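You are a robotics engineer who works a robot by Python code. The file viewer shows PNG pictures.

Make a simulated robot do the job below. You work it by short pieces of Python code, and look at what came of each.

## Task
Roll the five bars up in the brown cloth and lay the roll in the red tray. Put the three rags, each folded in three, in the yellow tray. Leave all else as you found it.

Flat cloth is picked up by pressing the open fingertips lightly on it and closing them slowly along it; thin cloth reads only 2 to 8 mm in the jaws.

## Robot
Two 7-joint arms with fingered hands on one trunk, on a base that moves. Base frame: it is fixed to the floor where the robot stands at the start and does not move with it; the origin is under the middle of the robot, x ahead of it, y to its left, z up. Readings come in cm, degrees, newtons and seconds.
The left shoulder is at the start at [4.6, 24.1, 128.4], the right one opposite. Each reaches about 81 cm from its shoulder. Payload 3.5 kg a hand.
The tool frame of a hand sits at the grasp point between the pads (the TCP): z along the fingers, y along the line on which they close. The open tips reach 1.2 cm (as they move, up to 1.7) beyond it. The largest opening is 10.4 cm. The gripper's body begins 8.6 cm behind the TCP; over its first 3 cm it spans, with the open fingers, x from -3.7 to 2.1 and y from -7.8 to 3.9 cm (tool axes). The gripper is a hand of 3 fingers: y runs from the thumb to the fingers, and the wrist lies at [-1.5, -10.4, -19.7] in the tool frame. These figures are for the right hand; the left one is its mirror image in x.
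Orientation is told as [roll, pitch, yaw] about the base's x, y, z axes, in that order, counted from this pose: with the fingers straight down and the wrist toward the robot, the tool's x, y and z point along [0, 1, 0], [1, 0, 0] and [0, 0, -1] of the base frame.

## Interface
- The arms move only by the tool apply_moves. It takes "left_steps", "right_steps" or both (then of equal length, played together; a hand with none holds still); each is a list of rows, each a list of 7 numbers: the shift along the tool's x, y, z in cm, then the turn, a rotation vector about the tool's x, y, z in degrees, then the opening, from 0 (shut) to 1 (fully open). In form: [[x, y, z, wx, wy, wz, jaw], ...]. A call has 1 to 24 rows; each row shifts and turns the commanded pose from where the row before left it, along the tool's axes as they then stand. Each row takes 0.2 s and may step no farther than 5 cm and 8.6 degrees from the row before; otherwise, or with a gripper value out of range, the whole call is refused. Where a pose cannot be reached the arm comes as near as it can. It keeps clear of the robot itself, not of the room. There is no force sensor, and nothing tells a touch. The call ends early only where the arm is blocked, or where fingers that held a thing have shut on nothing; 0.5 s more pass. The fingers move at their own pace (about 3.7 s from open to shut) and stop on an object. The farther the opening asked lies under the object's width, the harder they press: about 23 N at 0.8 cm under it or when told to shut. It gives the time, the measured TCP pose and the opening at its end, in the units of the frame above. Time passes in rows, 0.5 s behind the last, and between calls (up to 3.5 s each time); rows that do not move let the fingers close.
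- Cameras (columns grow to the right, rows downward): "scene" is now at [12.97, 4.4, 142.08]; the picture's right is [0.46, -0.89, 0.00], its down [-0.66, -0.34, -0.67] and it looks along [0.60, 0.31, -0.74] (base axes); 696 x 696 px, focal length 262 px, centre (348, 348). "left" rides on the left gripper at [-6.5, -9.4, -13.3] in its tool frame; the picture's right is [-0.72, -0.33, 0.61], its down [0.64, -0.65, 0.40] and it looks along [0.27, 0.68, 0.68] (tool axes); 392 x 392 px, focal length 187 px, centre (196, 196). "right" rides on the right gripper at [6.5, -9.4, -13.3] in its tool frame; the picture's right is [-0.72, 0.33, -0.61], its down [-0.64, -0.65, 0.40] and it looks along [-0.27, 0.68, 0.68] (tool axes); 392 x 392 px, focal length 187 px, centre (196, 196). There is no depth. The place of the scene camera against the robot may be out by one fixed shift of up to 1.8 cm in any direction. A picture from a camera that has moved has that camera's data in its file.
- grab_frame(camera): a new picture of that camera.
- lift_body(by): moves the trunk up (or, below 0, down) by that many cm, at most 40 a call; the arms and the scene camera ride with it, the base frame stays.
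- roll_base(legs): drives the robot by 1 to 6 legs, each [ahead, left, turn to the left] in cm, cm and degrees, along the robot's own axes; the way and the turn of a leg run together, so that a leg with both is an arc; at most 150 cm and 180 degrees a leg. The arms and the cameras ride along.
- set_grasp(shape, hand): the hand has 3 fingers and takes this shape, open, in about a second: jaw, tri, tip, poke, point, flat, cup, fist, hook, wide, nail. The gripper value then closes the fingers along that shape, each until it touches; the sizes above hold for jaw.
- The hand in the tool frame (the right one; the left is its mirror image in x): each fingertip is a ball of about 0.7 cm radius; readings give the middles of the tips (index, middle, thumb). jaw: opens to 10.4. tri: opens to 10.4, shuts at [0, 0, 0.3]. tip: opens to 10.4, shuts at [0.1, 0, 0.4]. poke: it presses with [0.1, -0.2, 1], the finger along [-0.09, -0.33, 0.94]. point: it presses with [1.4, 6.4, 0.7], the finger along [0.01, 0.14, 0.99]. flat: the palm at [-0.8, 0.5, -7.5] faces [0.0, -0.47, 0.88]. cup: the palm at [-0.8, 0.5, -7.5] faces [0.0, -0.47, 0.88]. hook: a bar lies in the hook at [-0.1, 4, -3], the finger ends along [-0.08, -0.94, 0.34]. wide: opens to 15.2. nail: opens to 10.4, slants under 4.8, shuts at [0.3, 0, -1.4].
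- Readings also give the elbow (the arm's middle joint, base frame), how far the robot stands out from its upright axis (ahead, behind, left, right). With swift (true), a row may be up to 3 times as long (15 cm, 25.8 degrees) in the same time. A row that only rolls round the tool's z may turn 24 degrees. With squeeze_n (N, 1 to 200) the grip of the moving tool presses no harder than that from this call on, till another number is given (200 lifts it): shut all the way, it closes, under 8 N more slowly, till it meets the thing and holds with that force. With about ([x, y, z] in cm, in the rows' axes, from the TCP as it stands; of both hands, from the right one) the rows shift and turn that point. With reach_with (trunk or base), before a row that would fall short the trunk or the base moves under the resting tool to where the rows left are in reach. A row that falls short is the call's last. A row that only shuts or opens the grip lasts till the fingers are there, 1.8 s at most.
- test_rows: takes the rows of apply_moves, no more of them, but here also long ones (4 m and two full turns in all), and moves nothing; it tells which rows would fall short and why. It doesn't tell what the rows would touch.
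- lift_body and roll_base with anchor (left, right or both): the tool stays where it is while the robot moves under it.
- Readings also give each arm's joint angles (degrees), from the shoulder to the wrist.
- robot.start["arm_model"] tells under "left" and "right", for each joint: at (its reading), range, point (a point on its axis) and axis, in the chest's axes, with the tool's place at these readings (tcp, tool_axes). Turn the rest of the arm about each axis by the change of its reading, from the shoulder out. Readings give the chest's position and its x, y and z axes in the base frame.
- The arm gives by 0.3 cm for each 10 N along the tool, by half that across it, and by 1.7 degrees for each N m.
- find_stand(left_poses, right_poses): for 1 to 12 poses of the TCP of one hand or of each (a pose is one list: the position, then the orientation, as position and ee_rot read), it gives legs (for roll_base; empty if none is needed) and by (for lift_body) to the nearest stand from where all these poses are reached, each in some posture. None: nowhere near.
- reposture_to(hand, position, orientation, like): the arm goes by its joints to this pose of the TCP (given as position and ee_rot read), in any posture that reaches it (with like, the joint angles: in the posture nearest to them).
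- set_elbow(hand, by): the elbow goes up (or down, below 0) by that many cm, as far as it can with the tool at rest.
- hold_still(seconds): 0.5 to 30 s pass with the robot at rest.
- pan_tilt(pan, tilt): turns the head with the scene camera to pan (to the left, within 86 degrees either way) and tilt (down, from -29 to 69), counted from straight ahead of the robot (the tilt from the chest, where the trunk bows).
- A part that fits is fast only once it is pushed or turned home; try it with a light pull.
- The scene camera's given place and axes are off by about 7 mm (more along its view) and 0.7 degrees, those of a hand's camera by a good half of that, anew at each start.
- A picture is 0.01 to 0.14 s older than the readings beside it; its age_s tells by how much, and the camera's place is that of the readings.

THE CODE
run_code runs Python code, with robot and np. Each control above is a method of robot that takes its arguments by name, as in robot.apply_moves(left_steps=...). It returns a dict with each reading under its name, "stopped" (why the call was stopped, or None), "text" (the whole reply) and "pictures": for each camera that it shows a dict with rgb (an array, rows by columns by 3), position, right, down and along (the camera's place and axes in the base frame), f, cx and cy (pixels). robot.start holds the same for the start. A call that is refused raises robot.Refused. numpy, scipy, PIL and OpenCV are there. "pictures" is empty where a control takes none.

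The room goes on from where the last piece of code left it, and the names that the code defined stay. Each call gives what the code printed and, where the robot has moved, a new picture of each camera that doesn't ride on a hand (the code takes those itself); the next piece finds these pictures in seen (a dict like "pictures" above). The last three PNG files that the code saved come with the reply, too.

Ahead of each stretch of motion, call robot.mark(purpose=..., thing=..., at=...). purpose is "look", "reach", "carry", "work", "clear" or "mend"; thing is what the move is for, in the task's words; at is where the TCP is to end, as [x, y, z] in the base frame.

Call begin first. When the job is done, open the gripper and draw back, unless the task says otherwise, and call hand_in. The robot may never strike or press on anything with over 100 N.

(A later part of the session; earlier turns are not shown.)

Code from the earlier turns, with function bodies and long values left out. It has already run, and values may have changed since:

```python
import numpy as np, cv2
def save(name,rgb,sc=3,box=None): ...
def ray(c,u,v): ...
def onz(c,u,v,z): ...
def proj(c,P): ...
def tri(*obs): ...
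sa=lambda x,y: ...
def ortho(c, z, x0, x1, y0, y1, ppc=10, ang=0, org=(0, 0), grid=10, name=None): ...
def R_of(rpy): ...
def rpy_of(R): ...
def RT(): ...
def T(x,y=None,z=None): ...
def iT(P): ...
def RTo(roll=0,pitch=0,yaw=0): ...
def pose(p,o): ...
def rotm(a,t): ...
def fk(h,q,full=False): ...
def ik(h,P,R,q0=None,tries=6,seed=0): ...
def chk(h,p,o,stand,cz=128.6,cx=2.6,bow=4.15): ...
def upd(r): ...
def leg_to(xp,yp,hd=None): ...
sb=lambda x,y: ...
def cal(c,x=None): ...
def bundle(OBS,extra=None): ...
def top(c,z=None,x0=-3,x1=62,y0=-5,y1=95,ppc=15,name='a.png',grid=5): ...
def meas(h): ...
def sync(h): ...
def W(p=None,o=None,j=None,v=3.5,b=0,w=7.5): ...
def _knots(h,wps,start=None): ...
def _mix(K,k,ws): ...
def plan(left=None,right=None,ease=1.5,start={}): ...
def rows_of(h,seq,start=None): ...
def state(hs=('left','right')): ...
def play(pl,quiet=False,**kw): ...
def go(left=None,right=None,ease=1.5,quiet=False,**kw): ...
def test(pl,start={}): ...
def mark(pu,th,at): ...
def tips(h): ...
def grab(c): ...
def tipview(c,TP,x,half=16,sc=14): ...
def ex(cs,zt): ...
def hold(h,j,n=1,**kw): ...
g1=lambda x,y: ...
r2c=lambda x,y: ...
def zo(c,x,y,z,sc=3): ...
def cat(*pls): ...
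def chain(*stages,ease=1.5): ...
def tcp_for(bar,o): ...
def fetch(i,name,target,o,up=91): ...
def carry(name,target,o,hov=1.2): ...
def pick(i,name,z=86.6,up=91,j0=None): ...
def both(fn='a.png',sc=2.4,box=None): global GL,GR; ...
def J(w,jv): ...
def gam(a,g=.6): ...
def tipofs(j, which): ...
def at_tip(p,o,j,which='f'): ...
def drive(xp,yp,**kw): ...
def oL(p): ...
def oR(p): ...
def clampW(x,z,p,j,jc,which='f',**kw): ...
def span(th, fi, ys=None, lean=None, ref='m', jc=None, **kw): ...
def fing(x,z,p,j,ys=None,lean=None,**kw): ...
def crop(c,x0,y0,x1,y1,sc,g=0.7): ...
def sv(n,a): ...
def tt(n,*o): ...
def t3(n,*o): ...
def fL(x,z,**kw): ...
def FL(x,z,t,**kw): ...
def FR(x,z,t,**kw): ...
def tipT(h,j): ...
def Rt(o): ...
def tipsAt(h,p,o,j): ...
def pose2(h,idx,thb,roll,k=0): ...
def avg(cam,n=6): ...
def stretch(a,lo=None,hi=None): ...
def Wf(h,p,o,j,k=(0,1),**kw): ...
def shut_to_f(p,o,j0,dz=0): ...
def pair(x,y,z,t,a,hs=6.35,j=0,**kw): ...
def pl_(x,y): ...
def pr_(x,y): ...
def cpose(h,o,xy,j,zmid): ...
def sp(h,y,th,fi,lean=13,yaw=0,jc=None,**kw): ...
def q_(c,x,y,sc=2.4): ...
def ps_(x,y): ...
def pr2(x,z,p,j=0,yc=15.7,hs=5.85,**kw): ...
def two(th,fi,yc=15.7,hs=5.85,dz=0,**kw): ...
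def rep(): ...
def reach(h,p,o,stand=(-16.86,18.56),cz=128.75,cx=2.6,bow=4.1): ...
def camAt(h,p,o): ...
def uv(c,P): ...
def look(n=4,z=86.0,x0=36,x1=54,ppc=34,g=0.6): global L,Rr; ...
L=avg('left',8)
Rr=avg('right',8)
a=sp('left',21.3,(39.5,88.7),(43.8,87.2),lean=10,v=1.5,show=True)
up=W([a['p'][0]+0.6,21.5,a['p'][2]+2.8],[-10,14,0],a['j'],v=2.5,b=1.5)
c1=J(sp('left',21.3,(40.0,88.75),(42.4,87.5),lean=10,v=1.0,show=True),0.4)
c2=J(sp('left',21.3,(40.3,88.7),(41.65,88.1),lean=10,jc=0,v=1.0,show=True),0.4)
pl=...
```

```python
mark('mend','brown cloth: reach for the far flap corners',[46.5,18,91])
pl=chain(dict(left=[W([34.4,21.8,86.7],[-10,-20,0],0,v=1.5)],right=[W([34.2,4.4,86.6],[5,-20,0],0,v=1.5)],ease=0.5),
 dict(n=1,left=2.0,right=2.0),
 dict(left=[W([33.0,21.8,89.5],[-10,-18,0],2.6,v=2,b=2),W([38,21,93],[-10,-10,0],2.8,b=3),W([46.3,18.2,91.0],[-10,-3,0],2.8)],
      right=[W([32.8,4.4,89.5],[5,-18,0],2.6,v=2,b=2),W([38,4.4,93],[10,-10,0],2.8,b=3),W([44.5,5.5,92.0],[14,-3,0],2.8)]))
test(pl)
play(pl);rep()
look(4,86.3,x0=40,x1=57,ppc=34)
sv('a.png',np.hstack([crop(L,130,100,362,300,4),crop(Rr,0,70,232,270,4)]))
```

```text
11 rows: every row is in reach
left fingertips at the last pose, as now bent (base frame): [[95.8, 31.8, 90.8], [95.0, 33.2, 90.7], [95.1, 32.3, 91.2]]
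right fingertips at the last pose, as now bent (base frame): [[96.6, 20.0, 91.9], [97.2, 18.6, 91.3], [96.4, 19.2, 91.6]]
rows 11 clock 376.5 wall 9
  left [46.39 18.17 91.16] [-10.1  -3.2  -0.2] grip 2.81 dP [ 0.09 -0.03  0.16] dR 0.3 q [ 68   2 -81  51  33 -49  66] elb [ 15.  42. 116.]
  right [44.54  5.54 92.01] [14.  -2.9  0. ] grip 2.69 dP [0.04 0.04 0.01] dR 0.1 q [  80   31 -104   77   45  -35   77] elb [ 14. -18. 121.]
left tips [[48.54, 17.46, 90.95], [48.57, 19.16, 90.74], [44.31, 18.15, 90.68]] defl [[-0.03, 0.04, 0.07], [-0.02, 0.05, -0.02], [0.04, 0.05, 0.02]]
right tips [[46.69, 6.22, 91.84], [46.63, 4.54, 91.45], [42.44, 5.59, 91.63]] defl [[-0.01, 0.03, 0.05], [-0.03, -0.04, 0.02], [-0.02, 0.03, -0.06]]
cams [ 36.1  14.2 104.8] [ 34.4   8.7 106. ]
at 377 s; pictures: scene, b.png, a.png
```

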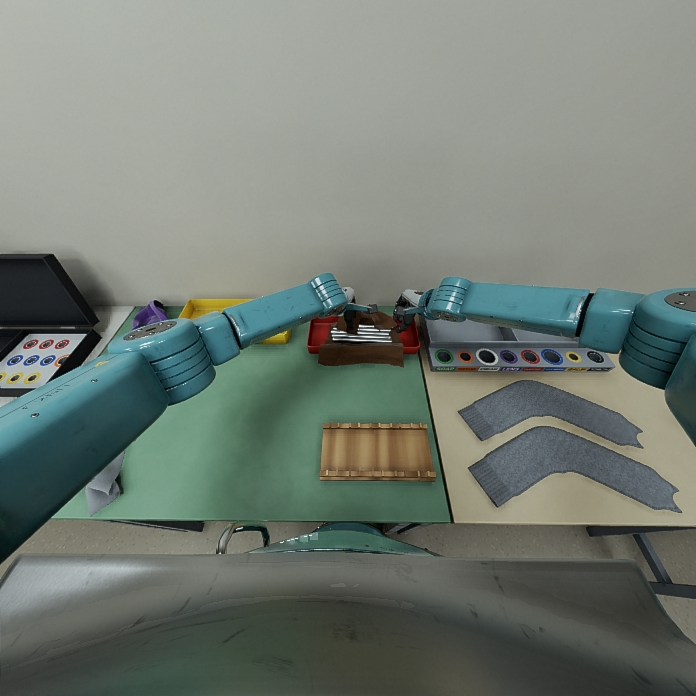

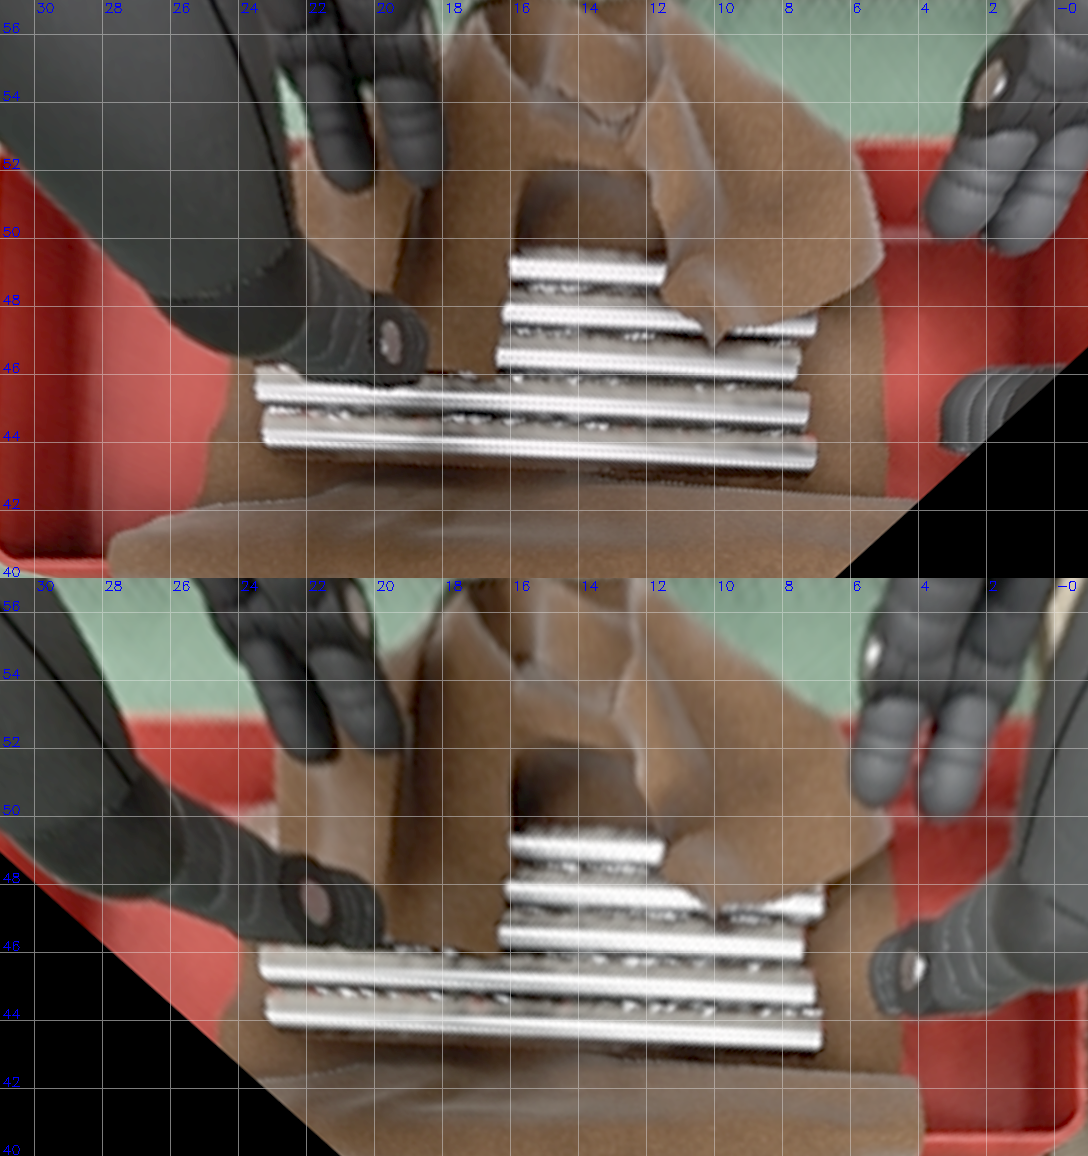

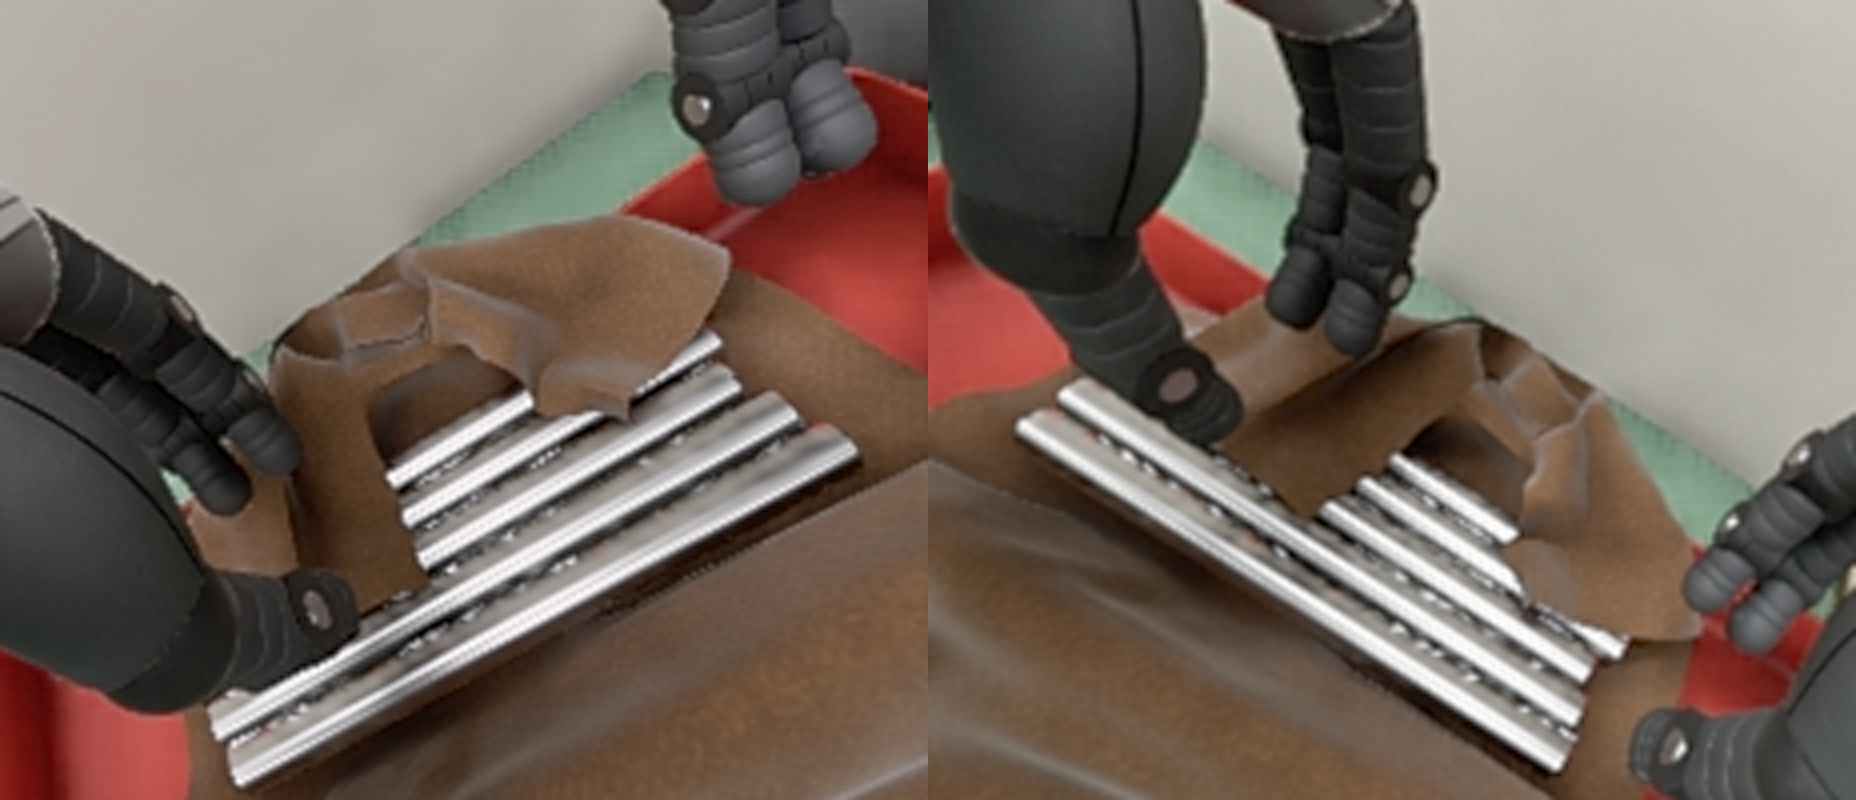

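```python
a=sp('left',17.5,(45.5,86.4),(49.5,86.6),lean=6,v=1.5,show=True)
up=W([a['p'][0],17.6,a['p'][2]+1.6],a['o'],a['j'],v=2,b=1)
c1=J(sp('left',17.5,(45.7,86.38),(48.3,86.35),lean=6,v=0.8,show=True),0.32)
c2=J(sp('left',17.5,(45.85,86.4),(47.3,86.4),lean=6,jc=0,v=0.8,show=True),0.32)
pl=chain(dict(left=[up,a]))
play(pl);rep()
look(3,86.3,x0=40,x1=57,ppc=34)
sv('a.png',np.hstack([crop(L,130,130,330,300,4.5),crop(Rr,0,70,200,240,4.5)]))
```

```text
left [47.49 86.92 -5.08  2.55]
left [47.01 86.78 -2.75  1.15]
left [ 4.656e+01  8.682e+01 -6.130e+00 -1.000e-02]
rows 4 clock 377.7 wall 3
  left [47.52 17.52 87.07] [-6.2 -5.1 -0.2] grip 2.54 dP [0.03 0.02 0.15] dR 0.3 q [ 66  -9 -82  30  30 -40  63] elb [ 14.  36. 115.]
left tips [[49.55, 16.89, 87.02], [49.47, 18.57, 86.76], [45.46, 17.53, 86.52]] defl [[0.0, 0.04, -0.08], [0.0, -0.07, -0.02], [0.04, -0.07, 0.02]]
right tips [[46.65, 6.19, 91.86], [46.59, 4.51, 91.47], [42.4, 5.57, 91.63]] defl [[-0.01, 0.03, 0.05], [-0.03, -0.04, 0.02], [-0.02, 0.03, -0.06]]
cams [ 36.8  12.6 100.1] [ 34.4   8.7 106. ]
at 378 s; pictures: scene, b.png, a.png
```

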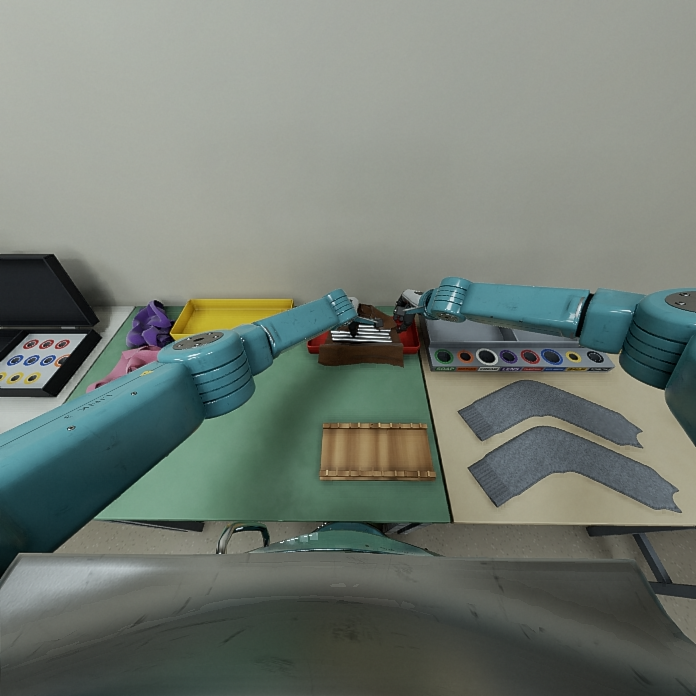

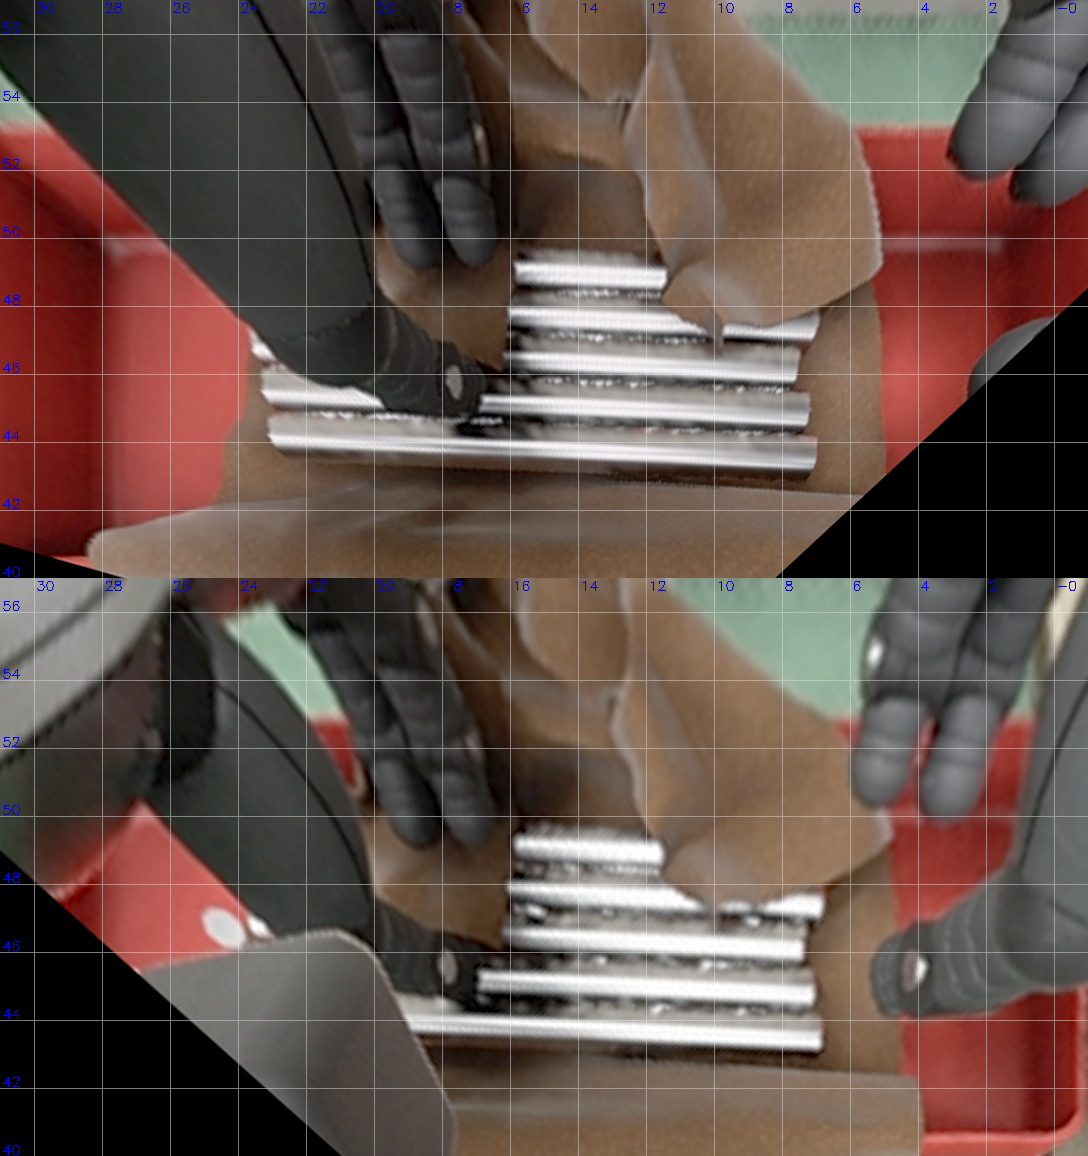

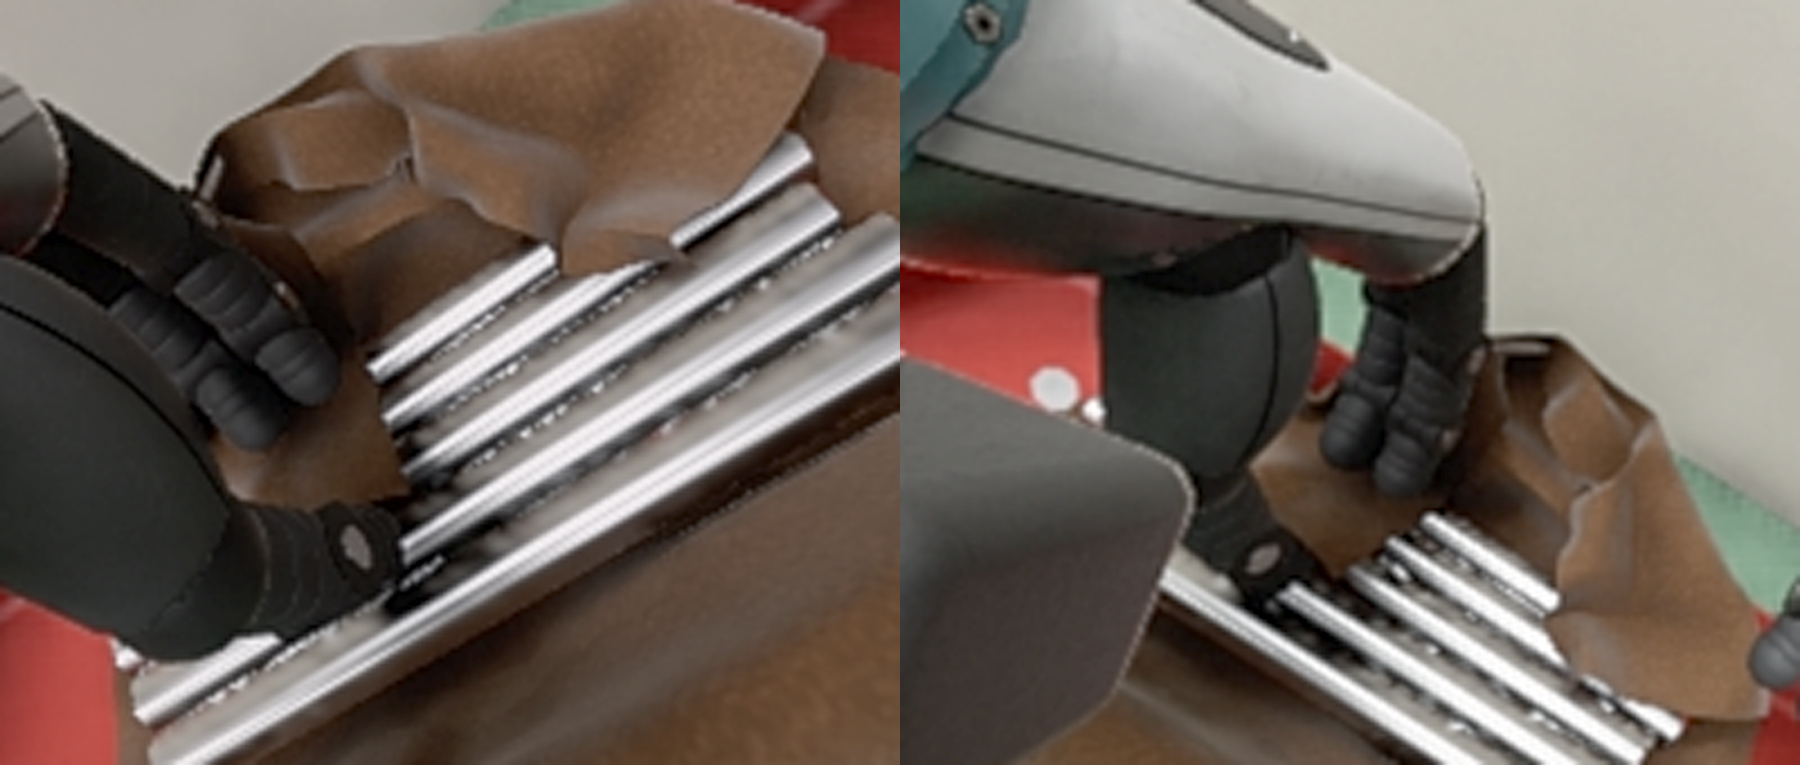

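```python
c0=J(sp('left',17.5,(45.55,86.25),(49.3,86.15),lean=5,v=0.6,show=True),0.32)
c1=J(sp('left',17.5,(45.7,86.25),(48.3,86.15),lean=5,v=0.8,show=True),0.32)
c2=J(sp('left',17.5,(45.9,86.27),(47.35,86.22),lean=5,jc=0,v=0.8,show=True),0.32)
pl=chain(dict(left=[c0,c1,c2],ease=0.7),dict(n=1,left=0),dict(left=[W([46.7,17.8,88.3],[-7,-4,0],0,v=1,b=1),W([47.3,21,90.0],[-10,-4,0],0,v=1.5)]))
play(pl);rep()
look(3,87,x0=40,x1=57,ppc=34)
sv('a.png',np.hstack([crop(L,130,130,330,300,4.5),crop(Rr,0,70,200,240,4.5)]))
```

```text
left [47.45 86.61 -0.55  2.3 ]
left [47.02 86.61 -0.79  1.15]
left [ 4.663e+01  8.665e+01 -3.390e+00 -1.000e-02]
rows 16 clock 381.4 wall 18
  left [47.23 21.08 90.08] [-10.1  -4.9  -0.3] grip 0.27 dP [-0.07  0.08  0.08] dR 1.0 q [ 69   7 -87  53  35 -44  69] elb [ 15.  44. 116.]
left tips [[47.93, 20.44, 89.74], [47.82, 22.09, 89.72], [46.79, 21.06, 89.95]] defl [[0.05, -0.03, 0.12], [-0.03, -0.15, -0.16], [0.0, 0.3, -0.25]]
right tips [[46.66, 6.16, 91.82], [46.61, 4.49, 91.43], [42.41, 5.54, 91.59]] defl [[-0.01, 0.03, 0.05], [-0.03, -0.04, 0.02], [-0.02, 0.03, -0.06]]
cams [ 36.5  17.1 103.4] [ 34.4   8.7 106. ]
at 381 s; pictures: scene, b.png, a.png
```

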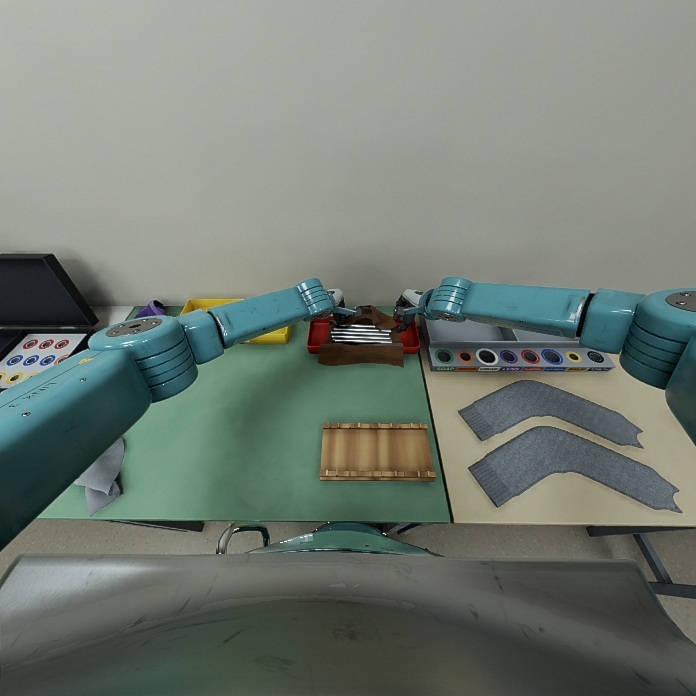

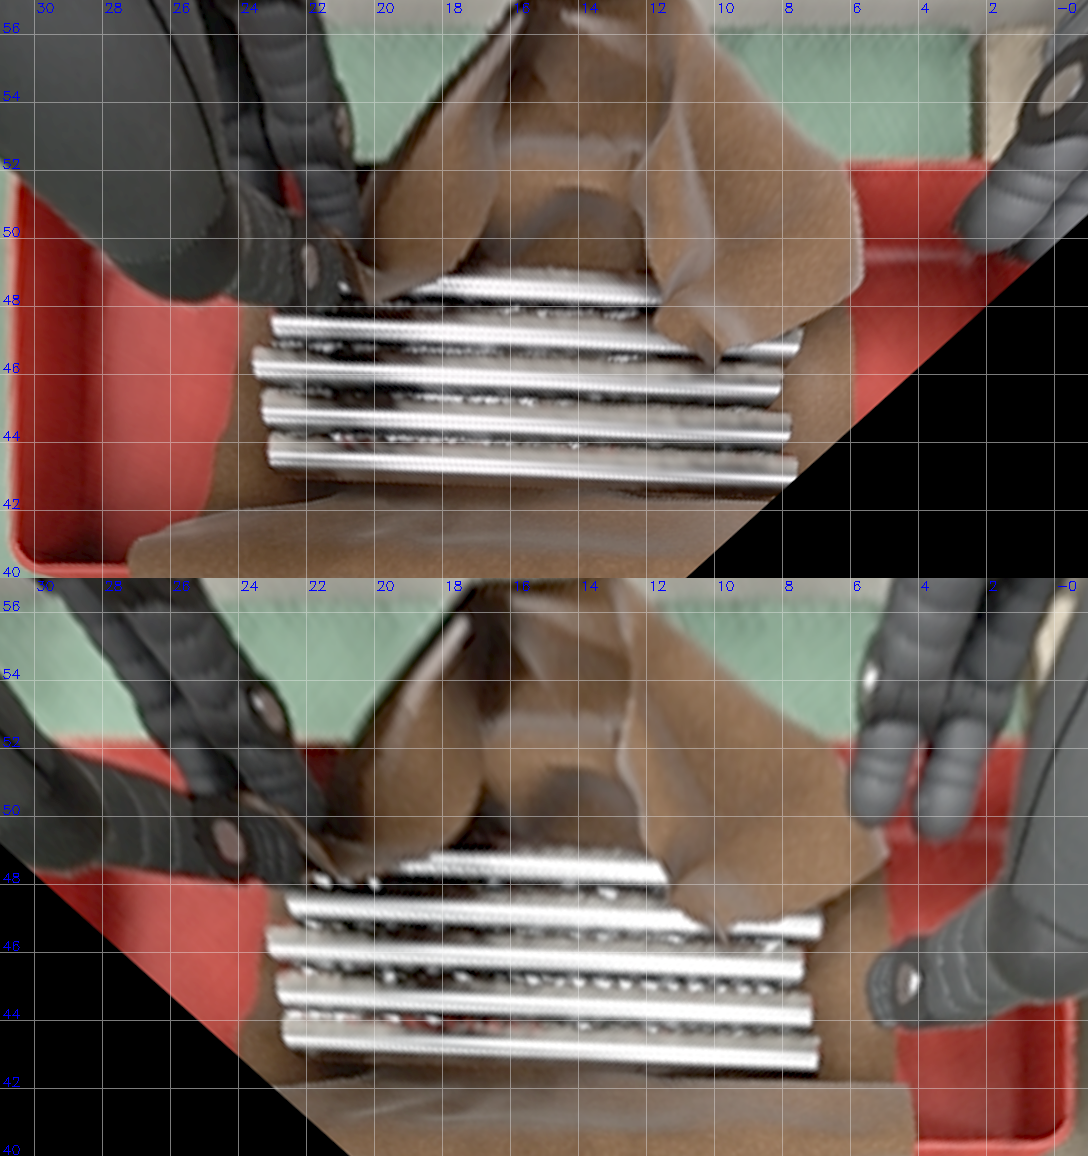

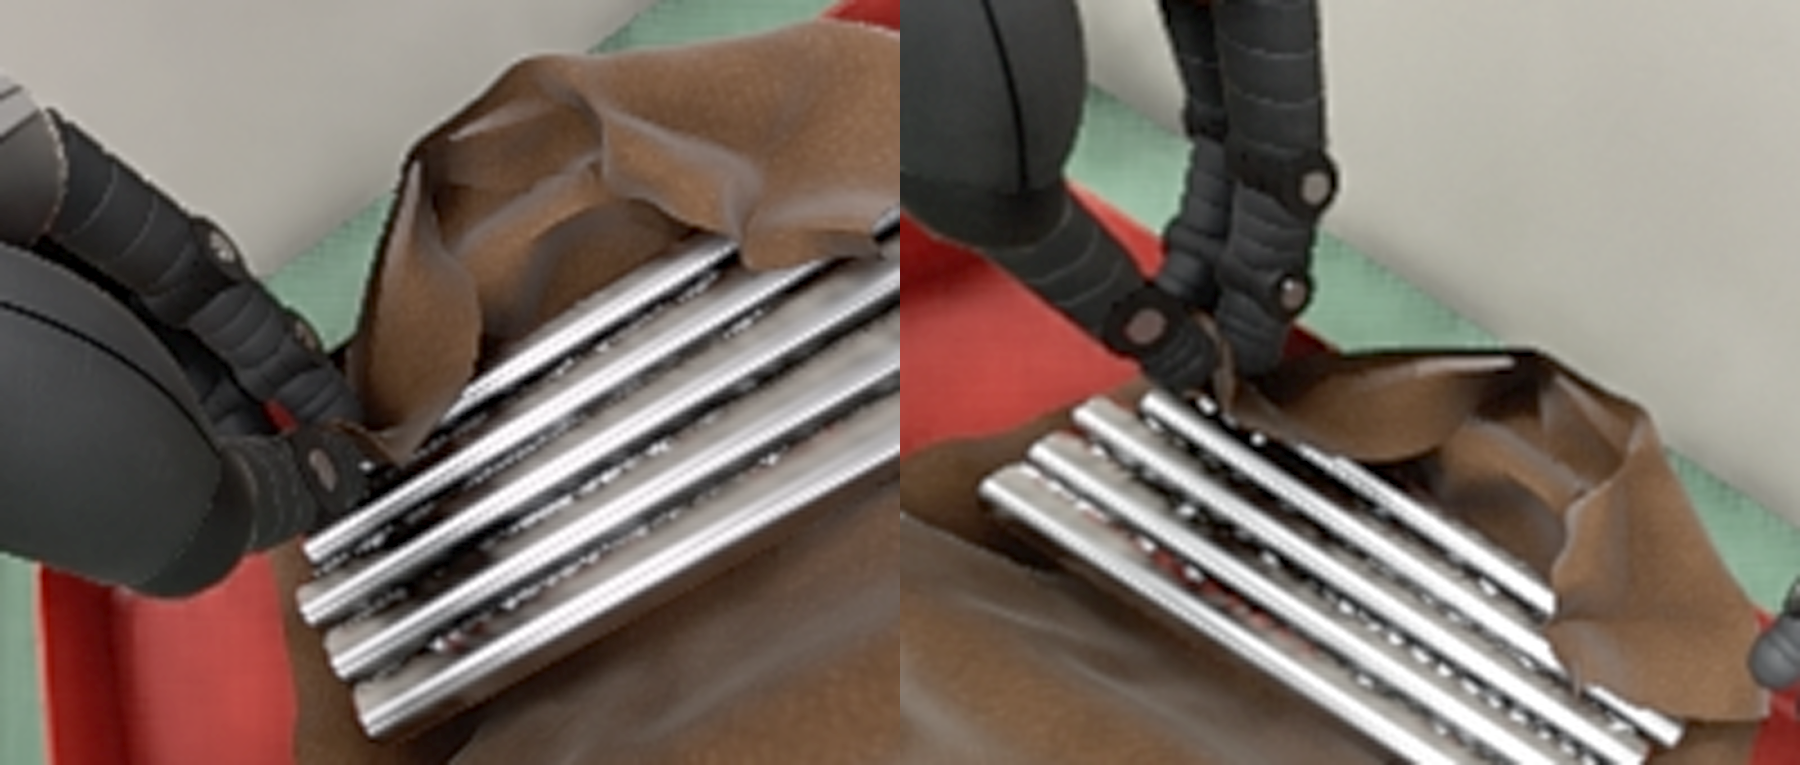

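```python
a=sp('right',10.0,(45.7,86.4),(49.6,86.5),lean=6,v=1.5,show=True)
up=W([a['p'][0]-0.3,9.6,a['p'][2]+2.6],[8,-4,0],a['j'],v=2.5,b=1.5)
c1=J(sp('right',10.0,(45.9,86.38),(48.5,86.3),lean=5,v=0.8,show=True),0.32)
c2=J(sp('right',10.0,(46.1,86.38),(47.55,86.33),lean=5,jc=0,v=0.8,show=True),0.32)
pl=plan([W([47.4,23.2,90.6],[-12,-4,0],0,v=1.5,b=1),W([47.4,23.6,90.8],[-12,-4,0],0,v=1.5)],[up,a])
play(pl);rep()
look(3,86.3,x0=40,x1=57,ppc=34)
sv('a.png',np.hstack([crop(L,170,70,370,240,4.5),crop(Rr,62,130,262,300,4.5)]))
```

```text
right [47.65 86.87 -3.74  2.45]
right [47.22 86.75 -1.23  1.15]
right [ 4.683e+01  8.676e+01 -3.390e+00 -1.000e-02]
rows 6 clock 383.0 wall 10
  left [47.31 23.7  90.91] [-11.9  -5.   -0.2] grip 0.08 dP [-0.09  0.1   0.11] dR 1.0 q [ 69  12 -85  58  36 -44  68] elb [ 15.  47. 116.]
  right [47.66 10.03 87.09] [ 6.1 -3.8 -0. ] grip 2.54 dP [0.01 0.03 0.22] dR 0.1 q [  76   13 -106   53   45  -35   74] elb [ 16.  -9. 118.]
left tips [[47.75, 23.13, 90.77], [48.23, 24.74, 90.32], [47.21, 24.1, 90.87]] defl [[0.08, -0.27, -0.09], [0.06, 0.16, 0.06], [0.39, 0.65, -0.39]]
right tips [[49.67, 10.67, 86.89], [49.48, 9.0, 86.74], [45.68, 10.09, 86.67]] defl [[0.0, 0.07, 0.02], [0.02, -0.13, -0.02], [0.03, -0.03, -0.05]]
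cams [ 36.6  20.2 104.3] [ 37.4  15.2 100.4]
at 383 s; pictures: scene, b.png, a.png
```

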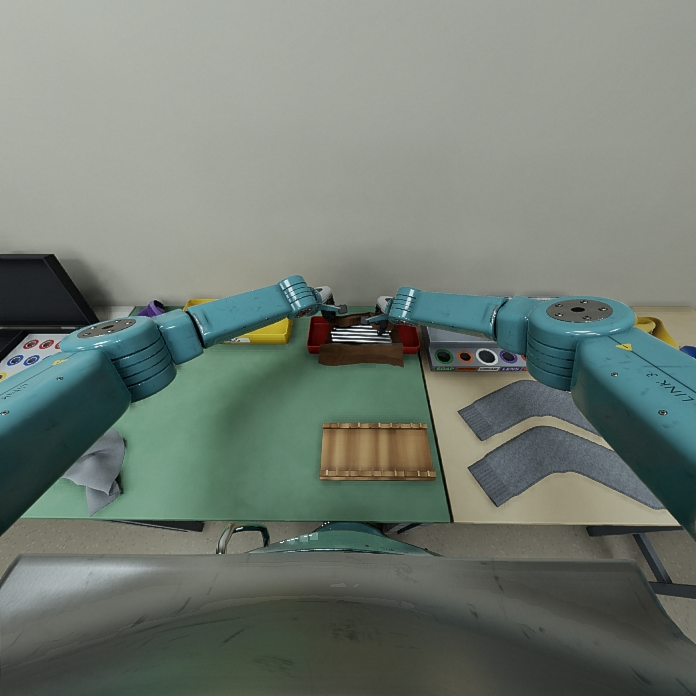

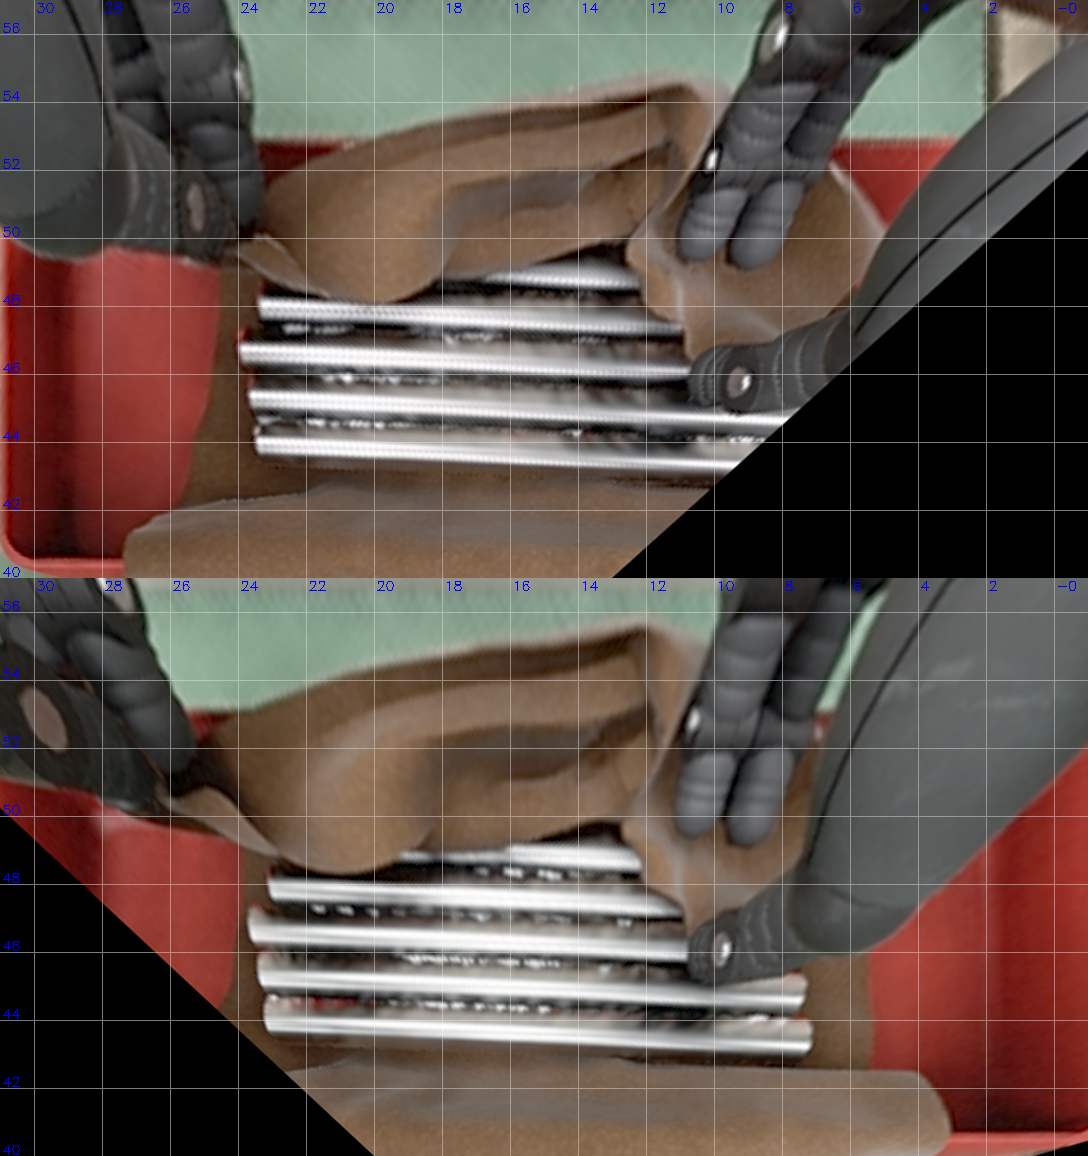

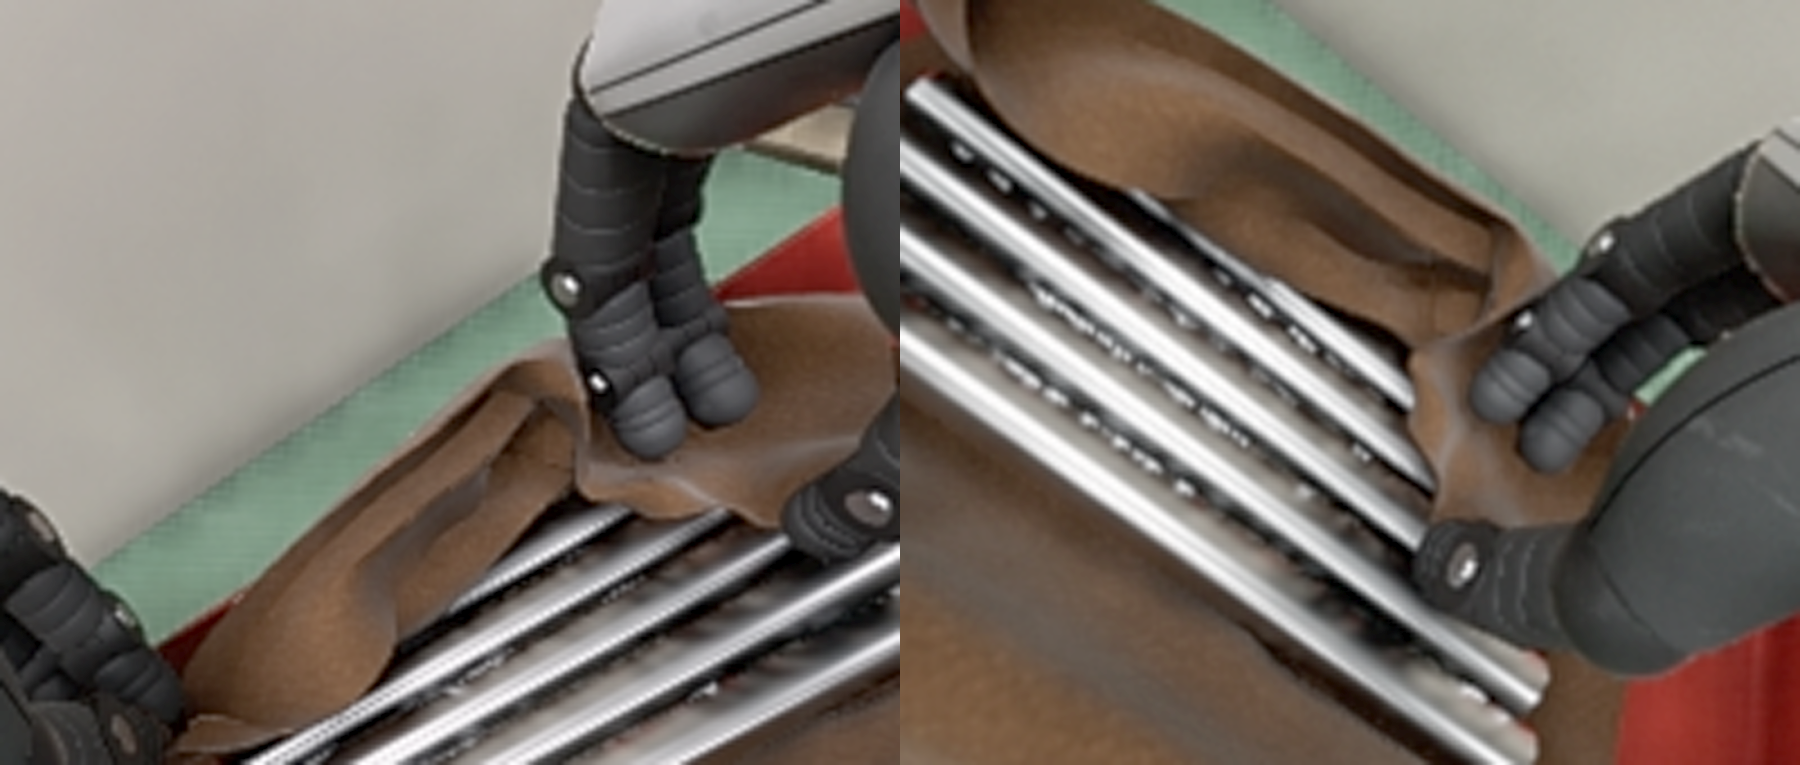

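```python
c1=J(sp('right',10.0,(45.9,86.28),(48.5,86.2),lean=5,v=0.8),0.32)
c2=J(sp('right',10.0,(46.1,86.28),(47.55,86.22),lean=5,jc=0,v=0.8),0.32)
pl=chain(dict(right=[c1,c2],ease=0.7),dict(n=1,right=0),dict(right=[W([46.9,9.8,88.3],[7,-4,0],0,v=1,b=1),W([47.3,7.0,90.3],[10,-4,0],0,v=1.5)]))
play(pl);rep()
look(3,88,x0=40,x1=57,ppc=34)
sv('a.png',np.hstack([crop(L,150,70,380,270,4),crop(Rr,12,70,242,270,4)]))
```

```text
rows 16 clock 387.6 wall 25
  right [47.33  7.03 90.37] [ 9.8 -4.   0.1] grip 0.47 dP [0.03 0.03 0.07] dR 0.2 q [  79   23 -104   64   46  -35   74] elb [ 15. -14. 120.]
left tips [[47.8, 23.13, 90.73], [48.28, 24.74, 90.28], [47.17, 24.18, 90.77]] defl [[0.08, -0.27, -0.09], [0.06, 0.16, 0.06], [0.49, 0.55, -0.36]]
right tips [[47.99, 7.69, 90.22], [48.09, 6.04, 89.99], [47.44, 7.09, 90.49]] defl [[0.01, -0.05, -0.08], [0.05, 0.03, -0.12], [0.08, 0.87, -0.44]]
cams [ 36.7  20.2 104.3] [ 37.   11.2 103.9]
at 388 s; pictures: scene, b.png, a.png
```

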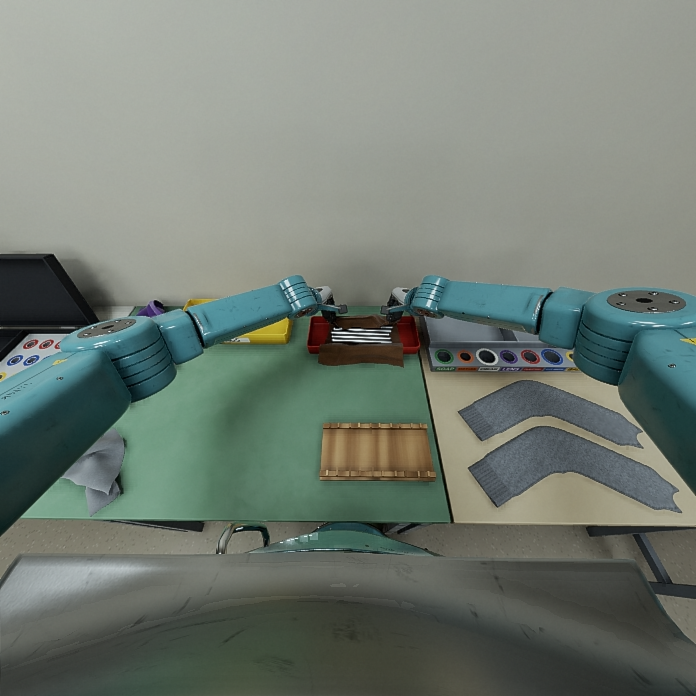

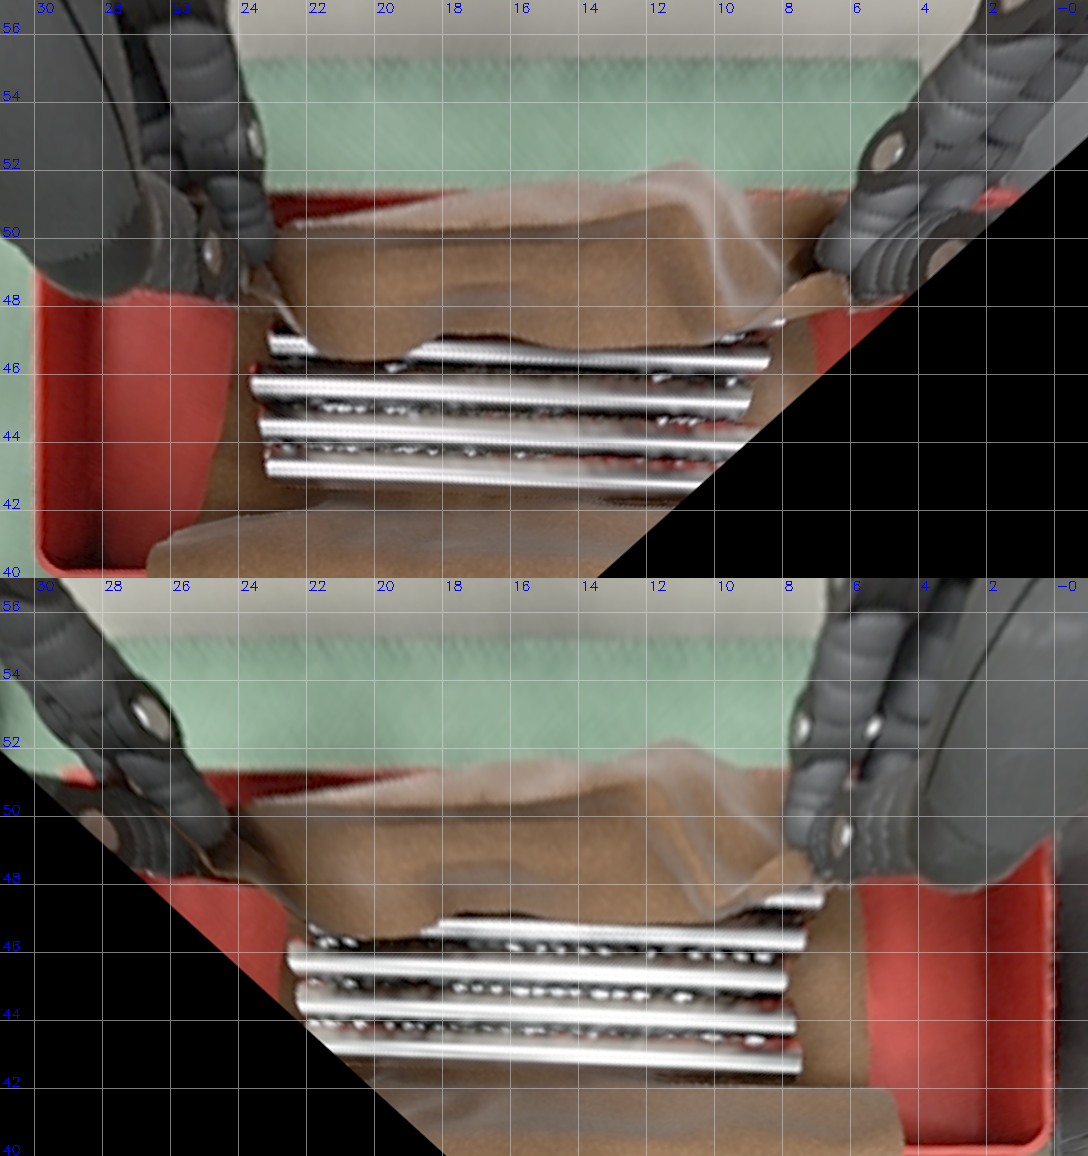

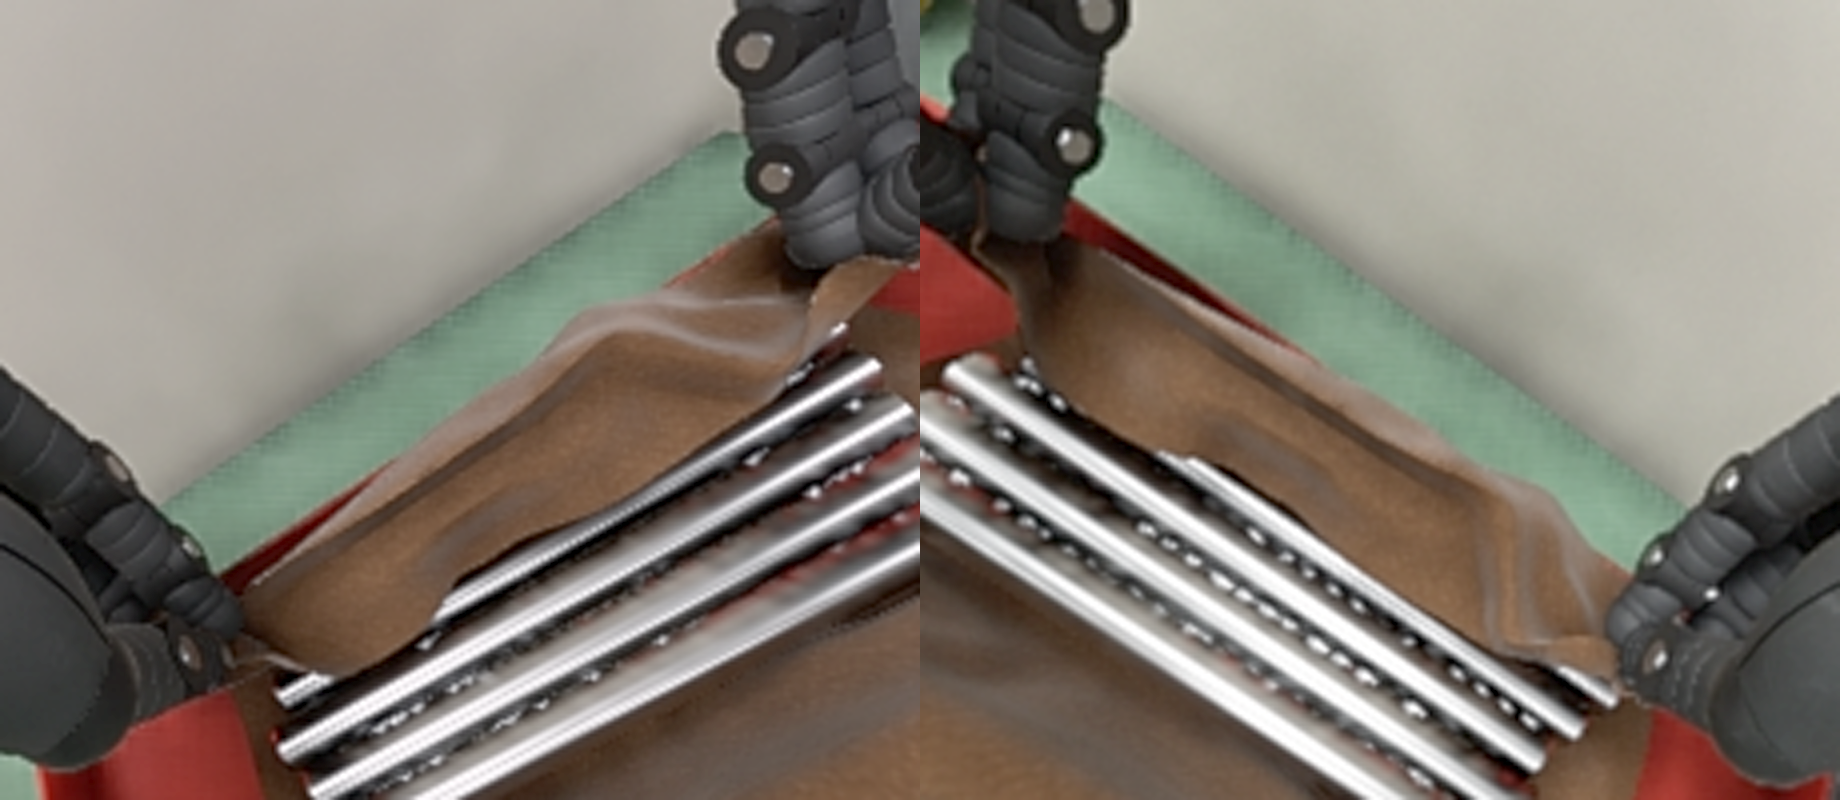

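```python
mark('work','brown cloth: draw the far flap over the bars',[46,25.5,91.5])
pl=plan([W([46.6,25.4,91.8],[-8,0,0],0,v=1.2)],[W([46.4,4.8,91.8],[8,0,0],0,v=1.2)])
play(pl);rep()
look(3,89,x0=40,x1=57,ppc=34)
sv('a.png',np.hstack([crop(L,150,70,380,270,4),crop(Rr,12,70,242,270,4)]))
```

```text
rows 4 clock 388.9 wall 6
  left [46.5  25.19 91.9 ] [-8.4 -0.6 -0.2] grip 0.08 dP [-0.1  -0.21  0.1 ] dR 0.7 q [ 72  14 -86  60  42 -50  64] elb [ 16.  48. 117.]
  right [46.36  5.09 91.85] [8.3 0.1 0.3] grip 0.47 dP [-0.04  0.29  0.05] dR 0.4 q [  83   25 -107   67   56  -38   67] elb [ 16. -15. 122.]
left tips [[46.93, 24.63, 91.69], [47.36, 26.12, 91.34], [46.3, 25.53, 91.82]] defl [[0.08, -0.27, -0.09], [-0.1, 0.16, 0.05], [0.34, 0.55, -0.31]]
right tips [[47.01, 5.74, 91.64], [47.1, 4.1, 91.44], [46.48, 5.16, 91.96]] defl [[0.01, -0.05, -0.08], [0.05, 0.03, -0.12], [0.08, 0.87, -0.44]]
cams [ 36.8  20.8 105.9] [ 37.    9.6 106. ]
at 389 s; pictures: scene, b.png, a.png
```

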